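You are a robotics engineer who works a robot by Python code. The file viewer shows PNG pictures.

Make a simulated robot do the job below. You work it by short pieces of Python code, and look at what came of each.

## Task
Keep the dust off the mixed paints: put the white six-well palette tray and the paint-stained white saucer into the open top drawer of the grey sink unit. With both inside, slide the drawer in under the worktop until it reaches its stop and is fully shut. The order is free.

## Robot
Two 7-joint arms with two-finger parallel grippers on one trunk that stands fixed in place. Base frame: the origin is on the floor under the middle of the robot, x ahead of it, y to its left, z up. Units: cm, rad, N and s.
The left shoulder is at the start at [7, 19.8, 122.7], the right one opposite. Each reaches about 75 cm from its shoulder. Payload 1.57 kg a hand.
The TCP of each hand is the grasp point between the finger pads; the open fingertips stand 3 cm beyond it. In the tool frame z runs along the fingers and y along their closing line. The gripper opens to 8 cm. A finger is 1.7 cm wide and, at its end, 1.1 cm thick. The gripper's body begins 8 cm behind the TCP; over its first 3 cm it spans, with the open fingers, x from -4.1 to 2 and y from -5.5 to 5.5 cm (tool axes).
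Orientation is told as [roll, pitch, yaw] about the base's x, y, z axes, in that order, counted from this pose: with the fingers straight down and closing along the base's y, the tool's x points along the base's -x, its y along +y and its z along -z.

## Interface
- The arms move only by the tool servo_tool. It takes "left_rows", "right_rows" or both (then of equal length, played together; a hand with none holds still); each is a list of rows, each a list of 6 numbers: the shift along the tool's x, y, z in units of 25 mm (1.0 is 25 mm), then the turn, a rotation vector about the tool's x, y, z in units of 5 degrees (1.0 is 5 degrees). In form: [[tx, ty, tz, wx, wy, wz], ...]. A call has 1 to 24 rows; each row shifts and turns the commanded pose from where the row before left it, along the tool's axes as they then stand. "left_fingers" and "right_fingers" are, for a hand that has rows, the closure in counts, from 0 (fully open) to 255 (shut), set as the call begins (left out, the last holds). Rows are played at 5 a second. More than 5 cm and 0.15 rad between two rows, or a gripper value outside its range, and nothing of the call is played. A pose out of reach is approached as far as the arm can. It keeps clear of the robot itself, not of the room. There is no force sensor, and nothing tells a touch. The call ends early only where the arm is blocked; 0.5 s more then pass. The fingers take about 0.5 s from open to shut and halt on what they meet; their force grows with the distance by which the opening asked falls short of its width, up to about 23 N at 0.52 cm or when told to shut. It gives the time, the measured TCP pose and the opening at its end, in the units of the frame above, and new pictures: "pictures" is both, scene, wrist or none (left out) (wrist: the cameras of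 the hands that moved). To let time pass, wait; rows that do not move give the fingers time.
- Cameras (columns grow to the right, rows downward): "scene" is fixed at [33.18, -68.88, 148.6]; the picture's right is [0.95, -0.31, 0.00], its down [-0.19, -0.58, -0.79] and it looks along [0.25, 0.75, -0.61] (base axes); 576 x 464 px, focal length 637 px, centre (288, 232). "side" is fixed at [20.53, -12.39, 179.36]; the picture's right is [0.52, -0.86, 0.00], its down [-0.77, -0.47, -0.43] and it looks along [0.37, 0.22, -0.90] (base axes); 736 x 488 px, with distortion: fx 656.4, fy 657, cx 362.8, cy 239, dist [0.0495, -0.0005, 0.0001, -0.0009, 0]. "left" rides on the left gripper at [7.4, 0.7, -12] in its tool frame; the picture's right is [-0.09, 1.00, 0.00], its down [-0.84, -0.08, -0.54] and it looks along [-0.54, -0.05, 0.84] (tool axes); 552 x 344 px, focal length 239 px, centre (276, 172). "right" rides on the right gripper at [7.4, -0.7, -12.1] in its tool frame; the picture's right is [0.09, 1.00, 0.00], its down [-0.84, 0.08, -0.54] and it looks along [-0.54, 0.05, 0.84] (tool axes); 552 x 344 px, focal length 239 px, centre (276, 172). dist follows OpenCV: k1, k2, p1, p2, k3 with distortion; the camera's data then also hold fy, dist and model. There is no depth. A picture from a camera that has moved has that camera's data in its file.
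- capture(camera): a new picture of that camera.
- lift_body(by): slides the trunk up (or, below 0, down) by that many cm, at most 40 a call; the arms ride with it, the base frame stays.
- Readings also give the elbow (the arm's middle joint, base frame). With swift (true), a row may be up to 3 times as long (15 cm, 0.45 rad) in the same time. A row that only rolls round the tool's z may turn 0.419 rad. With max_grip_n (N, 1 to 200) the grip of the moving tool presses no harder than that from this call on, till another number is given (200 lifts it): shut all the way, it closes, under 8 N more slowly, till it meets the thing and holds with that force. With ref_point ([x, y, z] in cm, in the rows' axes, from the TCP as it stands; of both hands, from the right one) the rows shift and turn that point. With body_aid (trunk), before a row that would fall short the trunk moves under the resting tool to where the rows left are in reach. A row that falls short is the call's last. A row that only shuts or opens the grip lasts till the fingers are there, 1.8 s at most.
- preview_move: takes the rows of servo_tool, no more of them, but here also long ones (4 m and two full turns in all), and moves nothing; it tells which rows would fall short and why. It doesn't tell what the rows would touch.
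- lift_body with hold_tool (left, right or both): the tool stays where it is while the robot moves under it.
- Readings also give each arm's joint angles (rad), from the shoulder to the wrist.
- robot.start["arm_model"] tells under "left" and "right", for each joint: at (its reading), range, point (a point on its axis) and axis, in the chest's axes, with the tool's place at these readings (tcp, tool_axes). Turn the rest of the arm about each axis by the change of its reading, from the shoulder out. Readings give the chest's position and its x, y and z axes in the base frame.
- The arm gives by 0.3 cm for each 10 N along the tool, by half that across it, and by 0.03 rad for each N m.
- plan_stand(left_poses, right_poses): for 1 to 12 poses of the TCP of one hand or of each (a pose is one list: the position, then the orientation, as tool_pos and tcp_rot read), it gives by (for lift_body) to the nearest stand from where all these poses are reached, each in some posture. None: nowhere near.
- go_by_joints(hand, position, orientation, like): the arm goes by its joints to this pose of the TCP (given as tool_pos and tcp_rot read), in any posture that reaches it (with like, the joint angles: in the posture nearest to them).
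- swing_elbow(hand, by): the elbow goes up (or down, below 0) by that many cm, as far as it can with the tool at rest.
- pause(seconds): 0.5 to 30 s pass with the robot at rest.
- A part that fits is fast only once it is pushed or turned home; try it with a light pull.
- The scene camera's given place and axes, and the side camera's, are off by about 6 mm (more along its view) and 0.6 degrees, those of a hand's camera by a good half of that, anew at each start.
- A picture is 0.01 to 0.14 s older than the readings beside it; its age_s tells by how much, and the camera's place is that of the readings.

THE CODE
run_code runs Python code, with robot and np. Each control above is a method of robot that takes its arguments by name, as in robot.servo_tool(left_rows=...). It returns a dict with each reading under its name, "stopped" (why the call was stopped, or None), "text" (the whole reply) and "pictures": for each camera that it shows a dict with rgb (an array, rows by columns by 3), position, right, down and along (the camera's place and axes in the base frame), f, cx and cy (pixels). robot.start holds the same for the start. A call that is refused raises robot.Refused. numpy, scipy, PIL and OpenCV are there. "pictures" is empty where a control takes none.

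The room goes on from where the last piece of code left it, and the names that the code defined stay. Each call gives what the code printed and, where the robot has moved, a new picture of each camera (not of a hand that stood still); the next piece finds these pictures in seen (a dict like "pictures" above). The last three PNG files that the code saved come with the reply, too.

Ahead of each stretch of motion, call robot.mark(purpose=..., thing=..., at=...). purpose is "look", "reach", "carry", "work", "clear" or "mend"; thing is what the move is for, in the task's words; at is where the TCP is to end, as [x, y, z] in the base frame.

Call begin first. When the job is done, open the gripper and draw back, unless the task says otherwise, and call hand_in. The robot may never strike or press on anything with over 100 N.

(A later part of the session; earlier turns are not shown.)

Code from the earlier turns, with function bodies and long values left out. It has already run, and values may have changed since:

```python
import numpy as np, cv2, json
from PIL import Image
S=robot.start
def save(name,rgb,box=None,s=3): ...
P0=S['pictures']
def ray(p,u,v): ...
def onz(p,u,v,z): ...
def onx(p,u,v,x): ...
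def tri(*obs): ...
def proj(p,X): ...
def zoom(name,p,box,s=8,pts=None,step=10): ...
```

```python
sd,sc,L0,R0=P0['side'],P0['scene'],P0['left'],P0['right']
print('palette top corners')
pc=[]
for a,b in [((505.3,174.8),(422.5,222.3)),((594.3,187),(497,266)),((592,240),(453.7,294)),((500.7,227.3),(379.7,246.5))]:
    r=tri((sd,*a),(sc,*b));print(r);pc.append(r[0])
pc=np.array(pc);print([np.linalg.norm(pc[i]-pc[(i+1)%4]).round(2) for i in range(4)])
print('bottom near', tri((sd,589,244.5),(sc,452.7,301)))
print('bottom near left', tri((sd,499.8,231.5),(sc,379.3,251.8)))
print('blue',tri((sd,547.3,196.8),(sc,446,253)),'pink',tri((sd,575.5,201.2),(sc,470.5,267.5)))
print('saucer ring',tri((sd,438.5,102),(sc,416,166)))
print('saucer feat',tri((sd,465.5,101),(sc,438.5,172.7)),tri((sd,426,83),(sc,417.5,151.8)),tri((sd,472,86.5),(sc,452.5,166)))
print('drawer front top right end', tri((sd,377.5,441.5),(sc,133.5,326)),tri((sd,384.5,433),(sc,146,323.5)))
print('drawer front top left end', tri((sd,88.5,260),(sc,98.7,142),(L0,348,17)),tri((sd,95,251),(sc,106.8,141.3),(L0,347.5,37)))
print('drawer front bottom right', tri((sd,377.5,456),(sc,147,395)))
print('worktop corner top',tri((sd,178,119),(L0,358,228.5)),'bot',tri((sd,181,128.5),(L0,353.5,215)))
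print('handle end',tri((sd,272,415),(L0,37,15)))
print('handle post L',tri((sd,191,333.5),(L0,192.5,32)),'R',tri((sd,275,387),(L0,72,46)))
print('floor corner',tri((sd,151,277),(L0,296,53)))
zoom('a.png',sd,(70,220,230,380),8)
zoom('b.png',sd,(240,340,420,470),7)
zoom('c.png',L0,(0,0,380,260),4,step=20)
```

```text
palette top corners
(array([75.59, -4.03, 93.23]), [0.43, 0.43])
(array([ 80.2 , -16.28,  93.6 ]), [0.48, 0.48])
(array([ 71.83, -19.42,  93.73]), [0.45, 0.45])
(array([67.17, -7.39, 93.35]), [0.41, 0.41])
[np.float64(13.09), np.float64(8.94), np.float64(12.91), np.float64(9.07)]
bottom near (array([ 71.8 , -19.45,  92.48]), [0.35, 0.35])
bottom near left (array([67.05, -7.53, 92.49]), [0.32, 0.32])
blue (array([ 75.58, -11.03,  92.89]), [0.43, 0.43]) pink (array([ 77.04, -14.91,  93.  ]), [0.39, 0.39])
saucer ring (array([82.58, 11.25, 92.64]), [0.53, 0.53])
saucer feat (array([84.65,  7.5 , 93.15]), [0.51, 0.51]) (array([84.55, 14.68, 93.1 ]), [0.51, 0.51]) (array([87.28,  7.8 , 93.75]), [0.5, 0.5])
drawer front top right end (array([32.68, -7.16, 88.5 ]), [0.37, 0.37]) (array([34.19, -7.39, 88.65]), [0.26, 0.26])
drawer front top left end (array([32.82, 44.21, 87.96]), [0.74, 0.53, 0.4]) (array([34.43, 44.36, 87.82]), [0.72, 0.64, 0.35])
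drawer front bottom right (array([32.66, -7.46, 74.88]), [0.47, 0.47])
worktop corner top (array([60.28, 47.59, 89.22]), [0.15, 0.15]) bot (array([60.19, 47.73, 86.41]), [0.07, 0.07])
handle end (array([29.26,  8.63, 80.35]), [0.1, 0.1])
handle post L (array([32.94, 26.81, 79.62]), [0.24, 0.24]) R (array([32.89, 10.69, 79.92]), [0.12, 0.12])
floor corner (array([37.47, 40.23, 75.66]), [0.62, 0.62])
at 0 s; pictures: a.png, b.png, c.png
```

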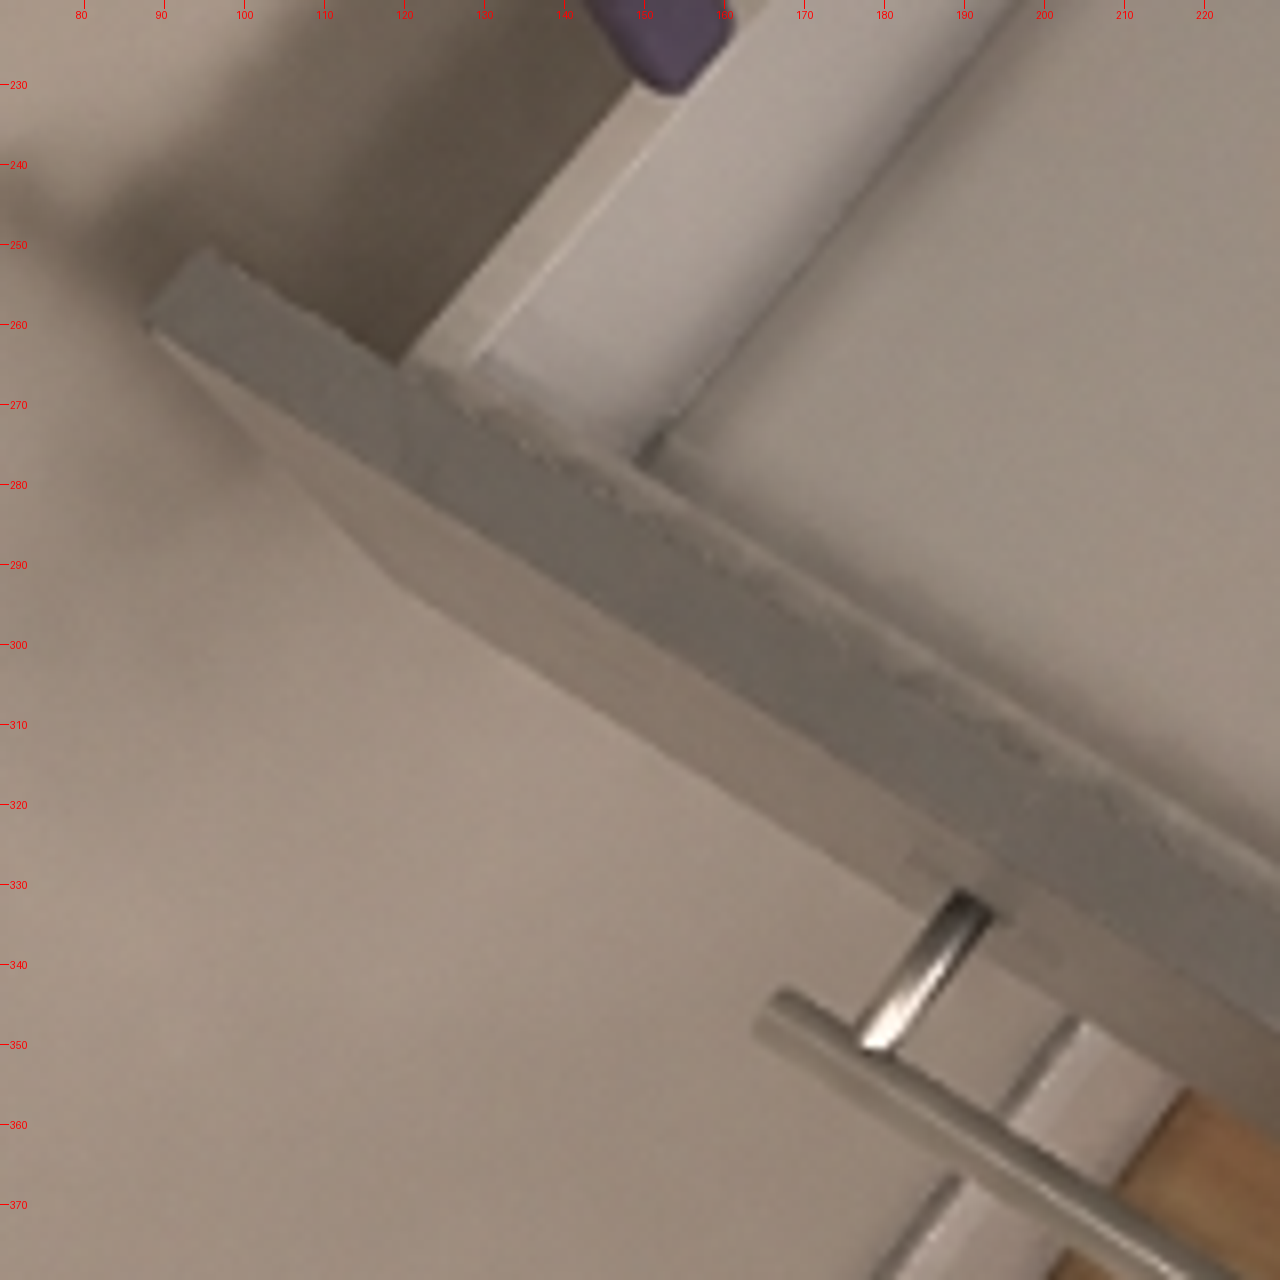

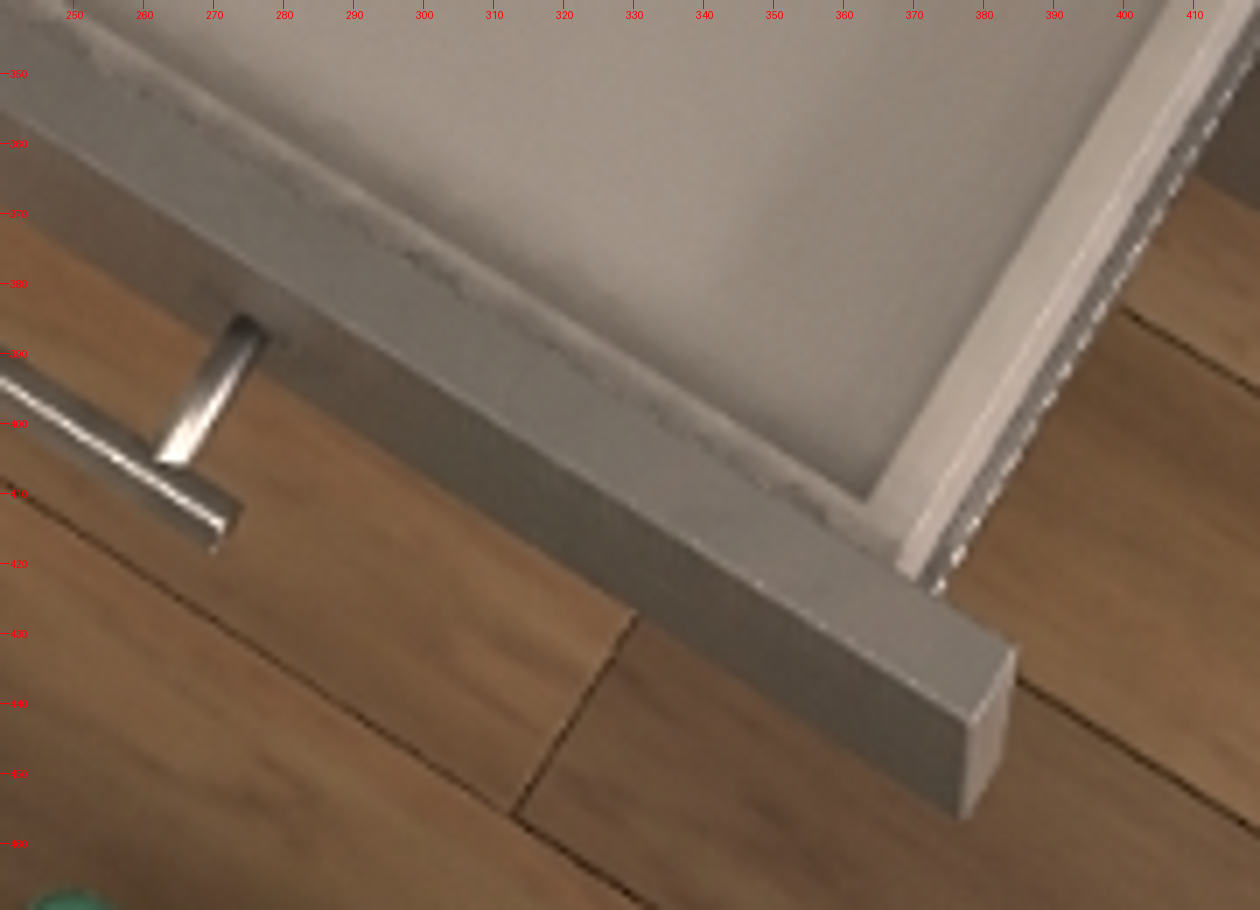

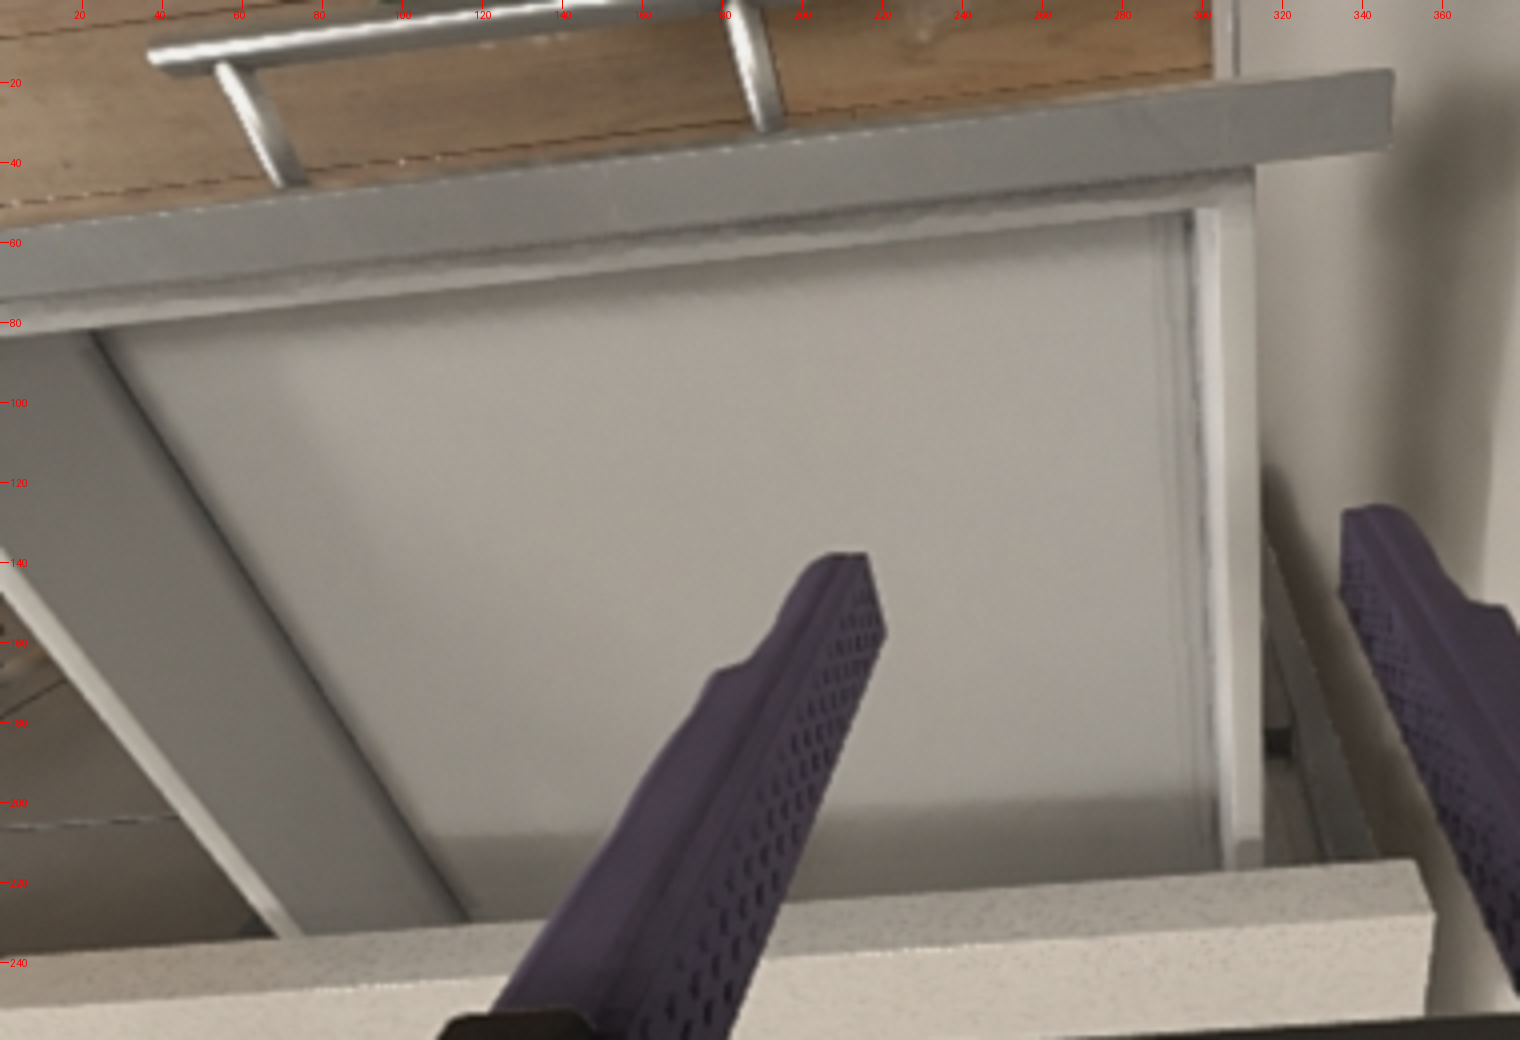

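```python
from scipy.spatial.transform import Rotation as Rot
R_DOWN=np.diag([-1.,1,-1])
def Rof(rpy): return Rot.from_euler('xyz',rpy).as_matrix()@R_DOWN
def rpyof(R): return Rot.from_matrix(R@R_DOWN.T).as_euler('xyz')
def pose(r,h): return np.array(r[h+'_tool_pos'],float),Rof(r[h+'_tcp_rot'])
def tips(r,h):
    p,R=pose(r,h);w=r[h+'_gripper_width']/2
    return np.array([p+R@np.array([x,s*(w+t),3]) for s in(-1,1) for t in(0,1.1) for x in(-.85,.85)])
zoom('a.png',sc,(280,340,370,460),10,proj(sc,tips(S,'right')))
zoom('b.png',sc,(105,50,160,115),14,proj(sc,tips(S,'left')))
zoom('c.png',sd,(120,185,180,245),14,proj(sd,tips(S,'left')))
print(proj(sc,tips(S,'right')),proj(sc,tips(S,'left')),proj(sd,tips(S,'left')),proj(sd,tips(S,'right')),proj(L0,tips(S,'left')),proj(R0,tips(S,'right')),sep='\n')
```

```text
[[350.59265515 435.23098886]
 [331.74453372 440.6857932 ]
 [355.71386869 446.08472841]
 [336.60816377 451.71327739]
 [317.67186809 365.45970393]
 [300.50846113 369.8631168 ]
 [313.65365252 356.94362371]
 [296.69929693 361.22646112]]
[[139.51659638 103.20695508]
 [129.3508355  104.61179195]
 [140.41631366 106.01009801]
 [130.1751925  107.43695604]
 [133.35936783  84.02360496]
 [123.71068213  85.28235258]
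 [132.56433424  81.54661267]
 [122.9825855   82.78708359]]
[[150.96713669 221.67720729]
 [142.76825819 231.38373324]
 [157.47172671 225.4842514 ]
 [149.30253297 235.24305916]
 [104.43506685 194.4834755 ]
 [ 96.0258558  203.82331332]
 [ 98.1544139  190.81840973]
 [ 89.71706258 200.10970884]]
[[707.47860205 463.17065354]
 [702.46159472 477.19641133]
 [717.5476088  468.85110133]
 [712.6005228  482.9907637 ]
 [637.07073182 423.47677786]
 [631.5877364  436.73001628]
 [627.73009548 418.21445397]
 [622.18815415 431.36832413]]
[[219.38419666 156.67650481]
 [213.89258695 135.03878887]
 [204.46730966 157.90634445]
 [198.15965593 136.41143879]
 [330.99932774 147.47426895]
 [331.79556032 124.75211649]
 [346.75101794 146.17560302]
 [348.46049588 123.29815204]]
[[219.37082862 151.83706804]
 [218.48621349 129.35060467]
 [203.59742177 150.56618394]
 [201.7983212  127.92367797]
 [330.74607117 160.81071758]
 [336.12894815 139.40984739]
 [345.65291099 162.01178124]
 [351.84948603 140.7540588 ]]
at 0 s; pictures: a.png, b.png, c.png
```

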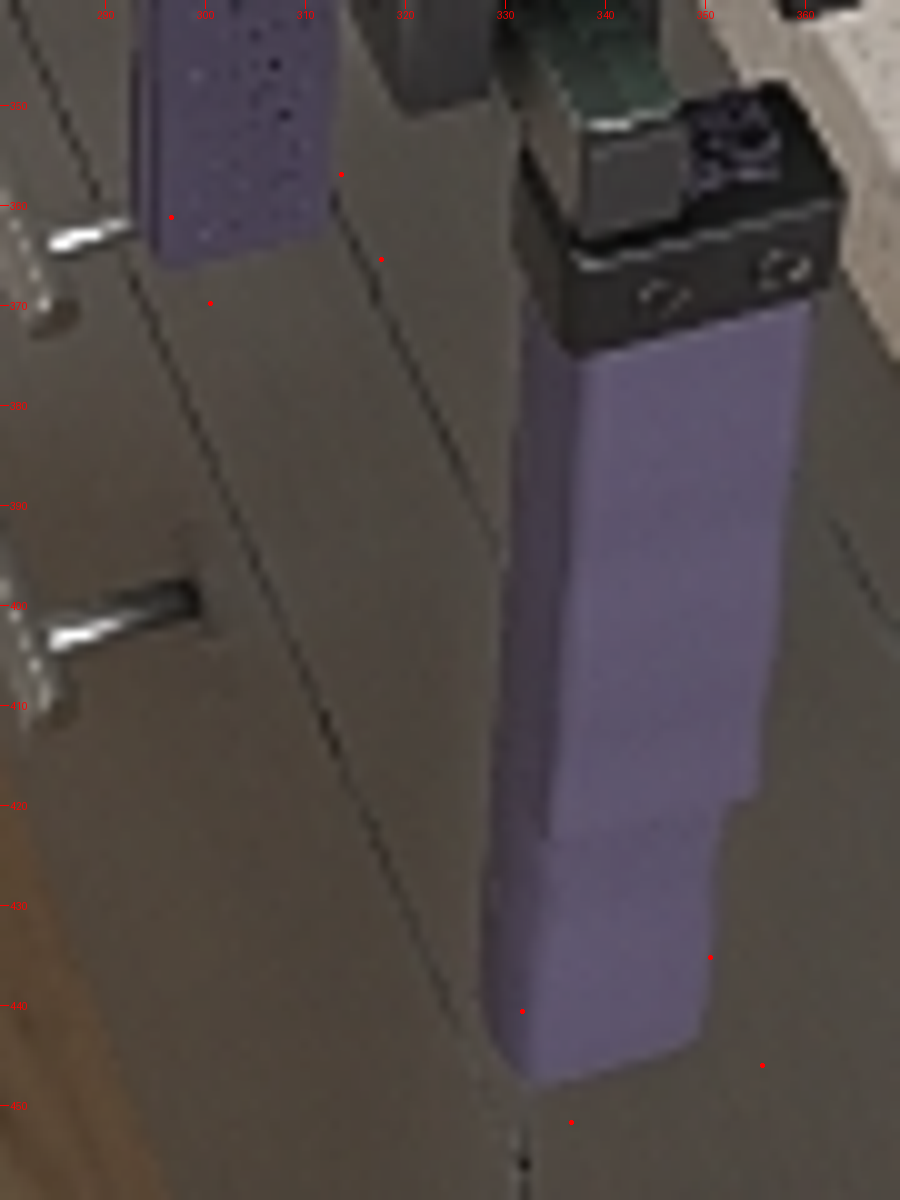

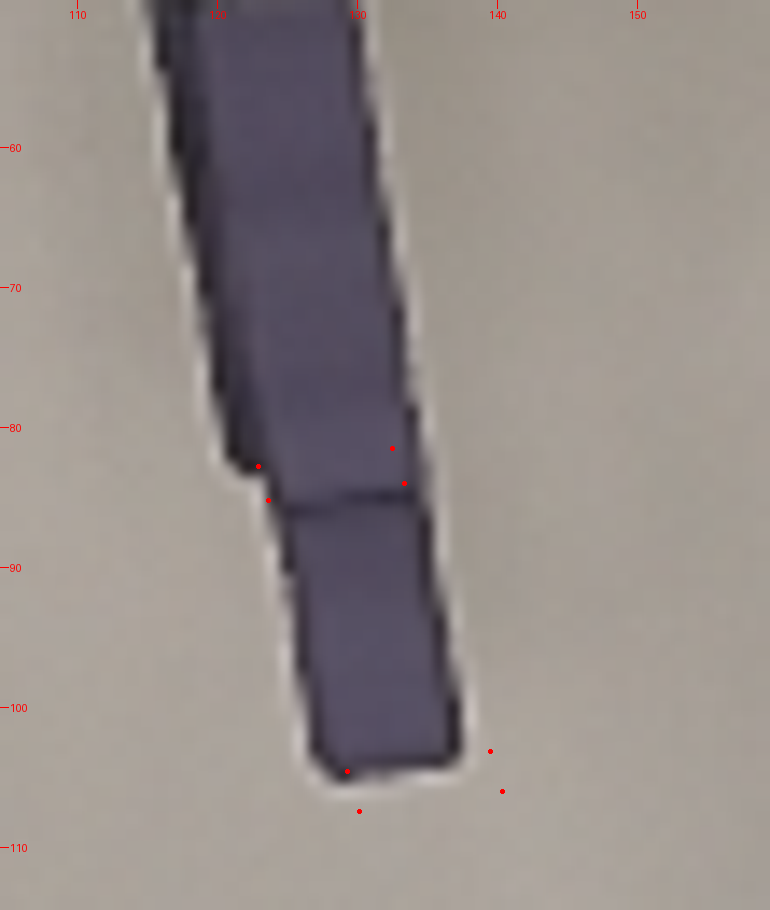

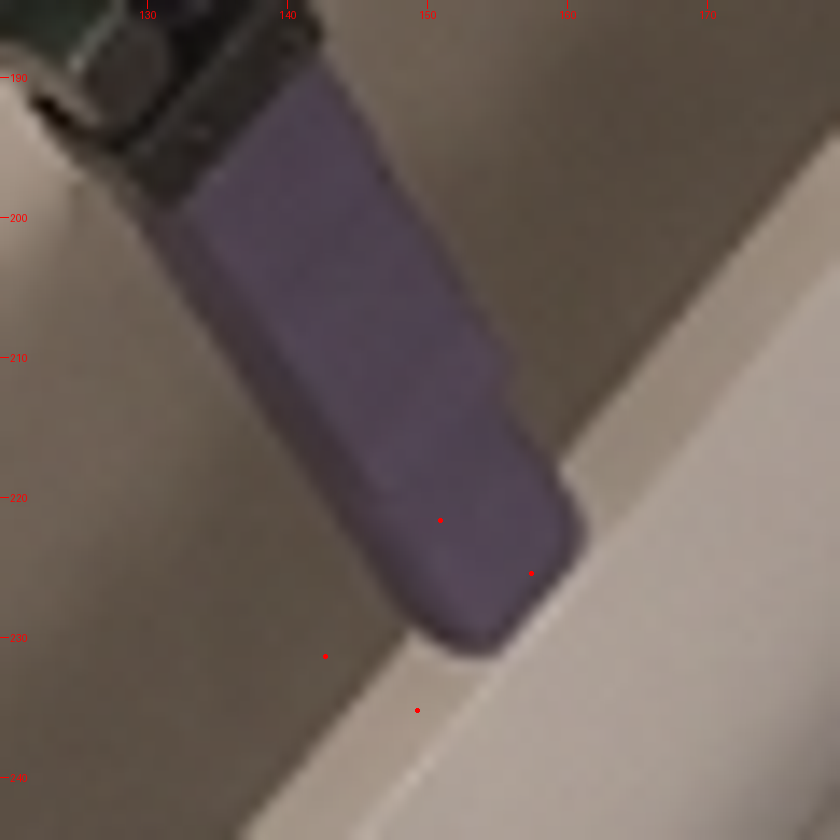

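```python
zoom('a.png',sd,(590,370,690,480),10,proj(sd,tips(S,'right')))
zoom('b.png',L0,(170,110,390,200),6,proj(L0,tips(S,'left')))
zoom('c.png',R0,(165,85,385,185),6,proj(R0,tips(S,'right')))
```

```text
at 0 s; pictures: a.png, b.png, c.png
```

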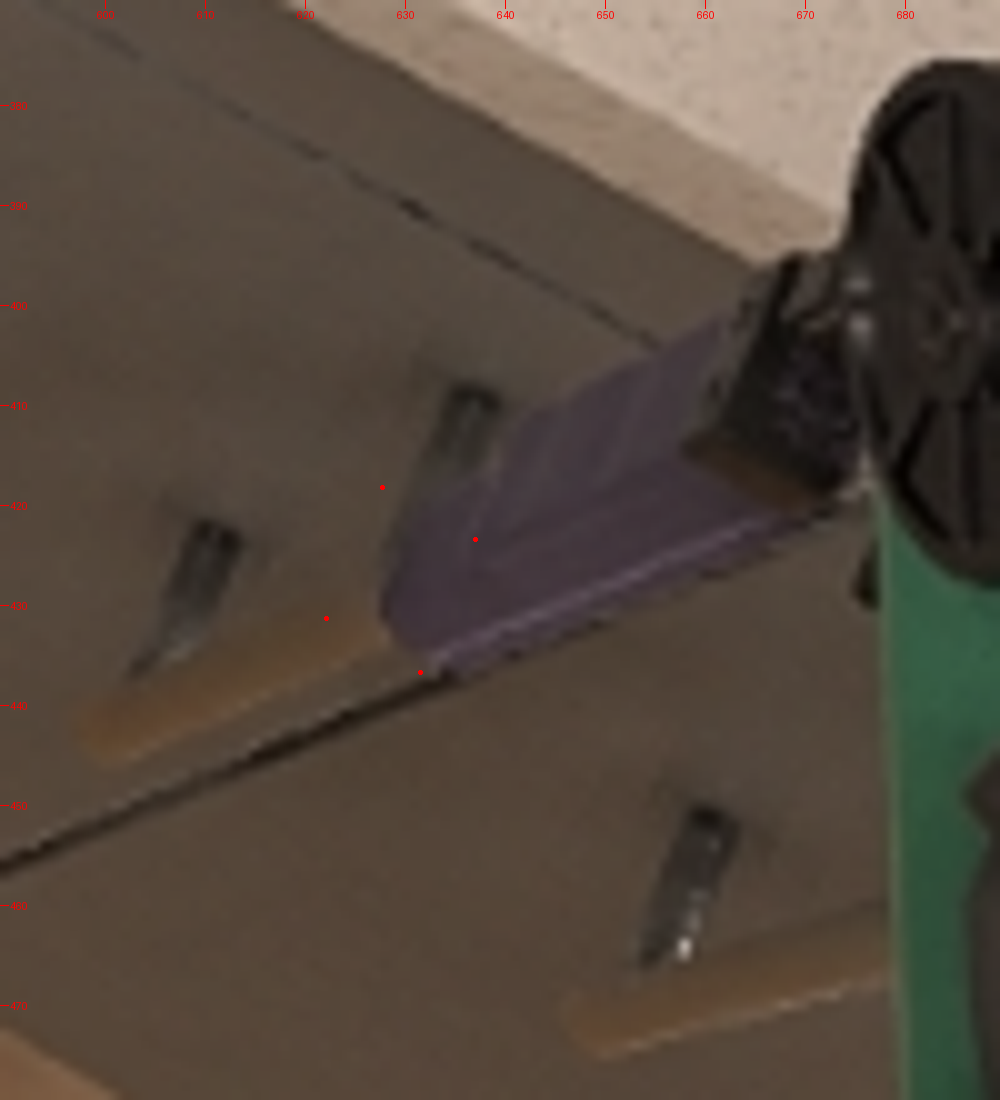

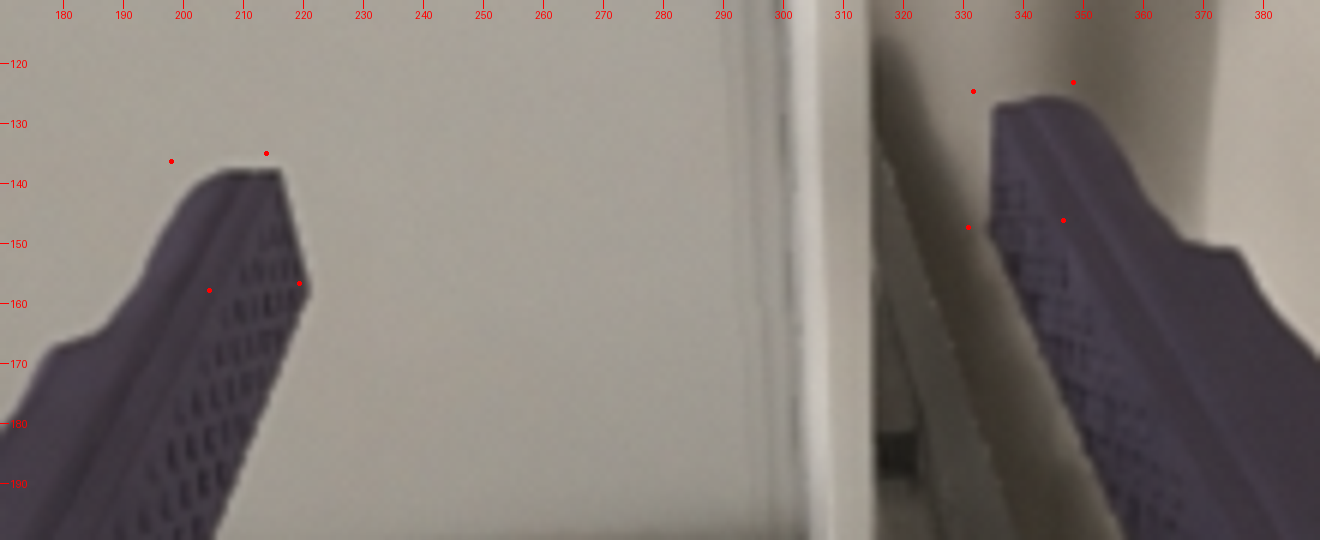

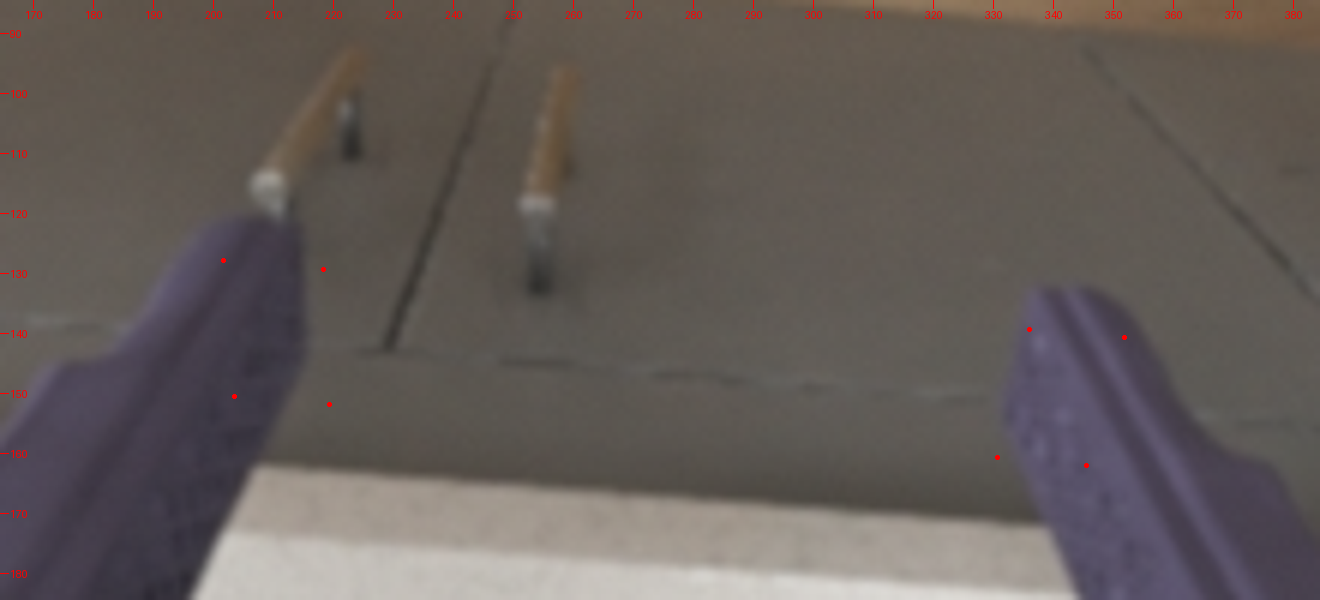

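```python
zoom('a.png',L0,(0,275,100,344),12)
zoom('b.png',sd,(420,250,690,488),5,step=20)
zoom('c.png',R0,(180,60,552,280),4,step=20)
```

```text
at 0 s; pictures: a.png, b.png, c.png
```

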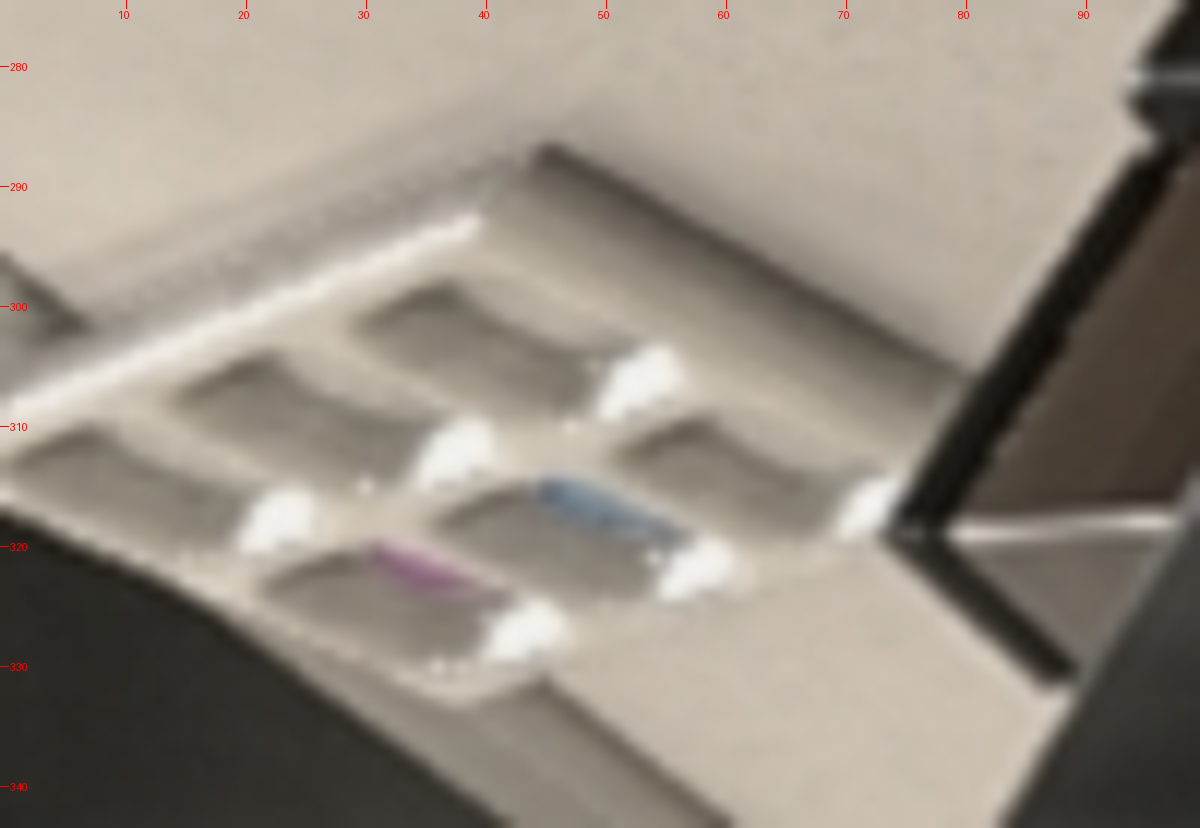

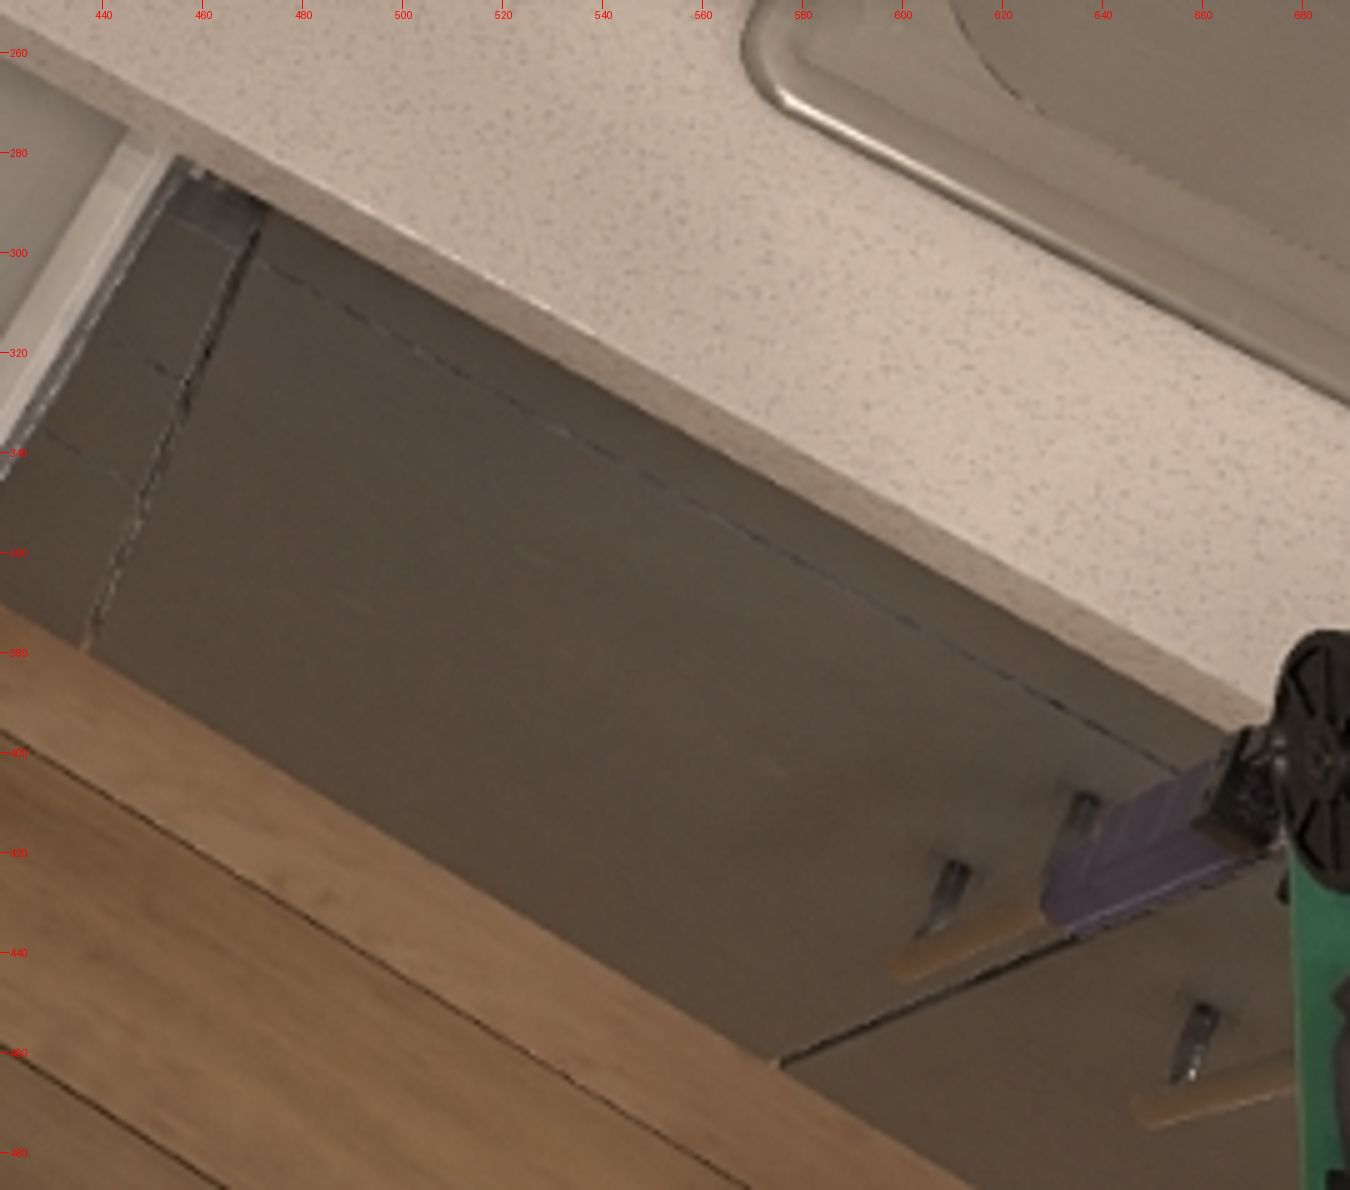

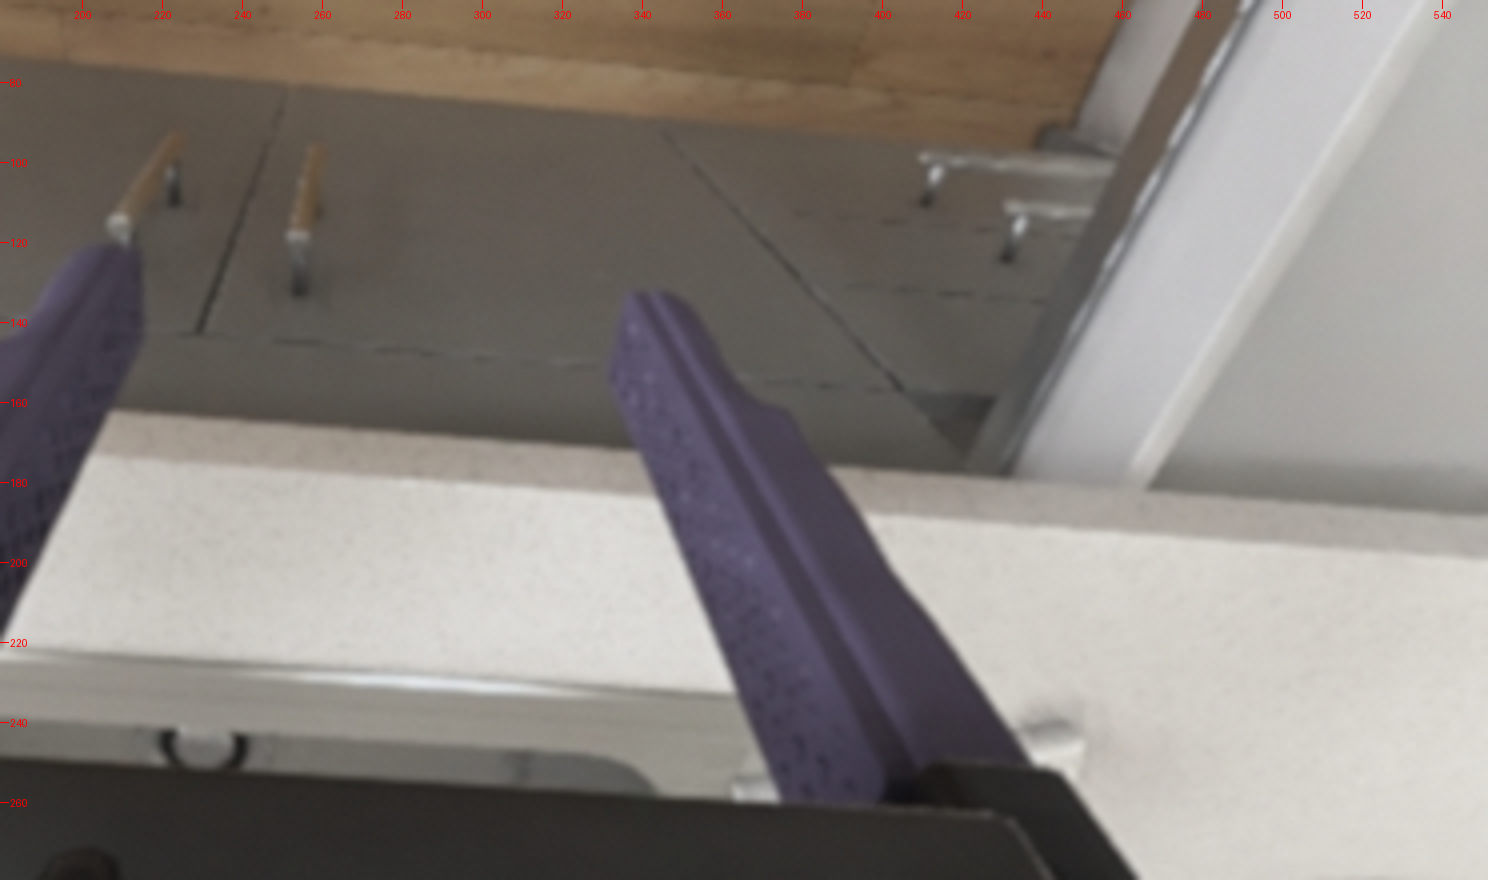

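```python
zoom('a.png',sd,(520,60,620,145),10)
zoom('b.png',sc,(480,170,576,250),10)
zoom('c.png',sd,(160,0,400,200),6,step=20)
```

```text
at 0 s; pictures: a.png, b.png, c.png
```

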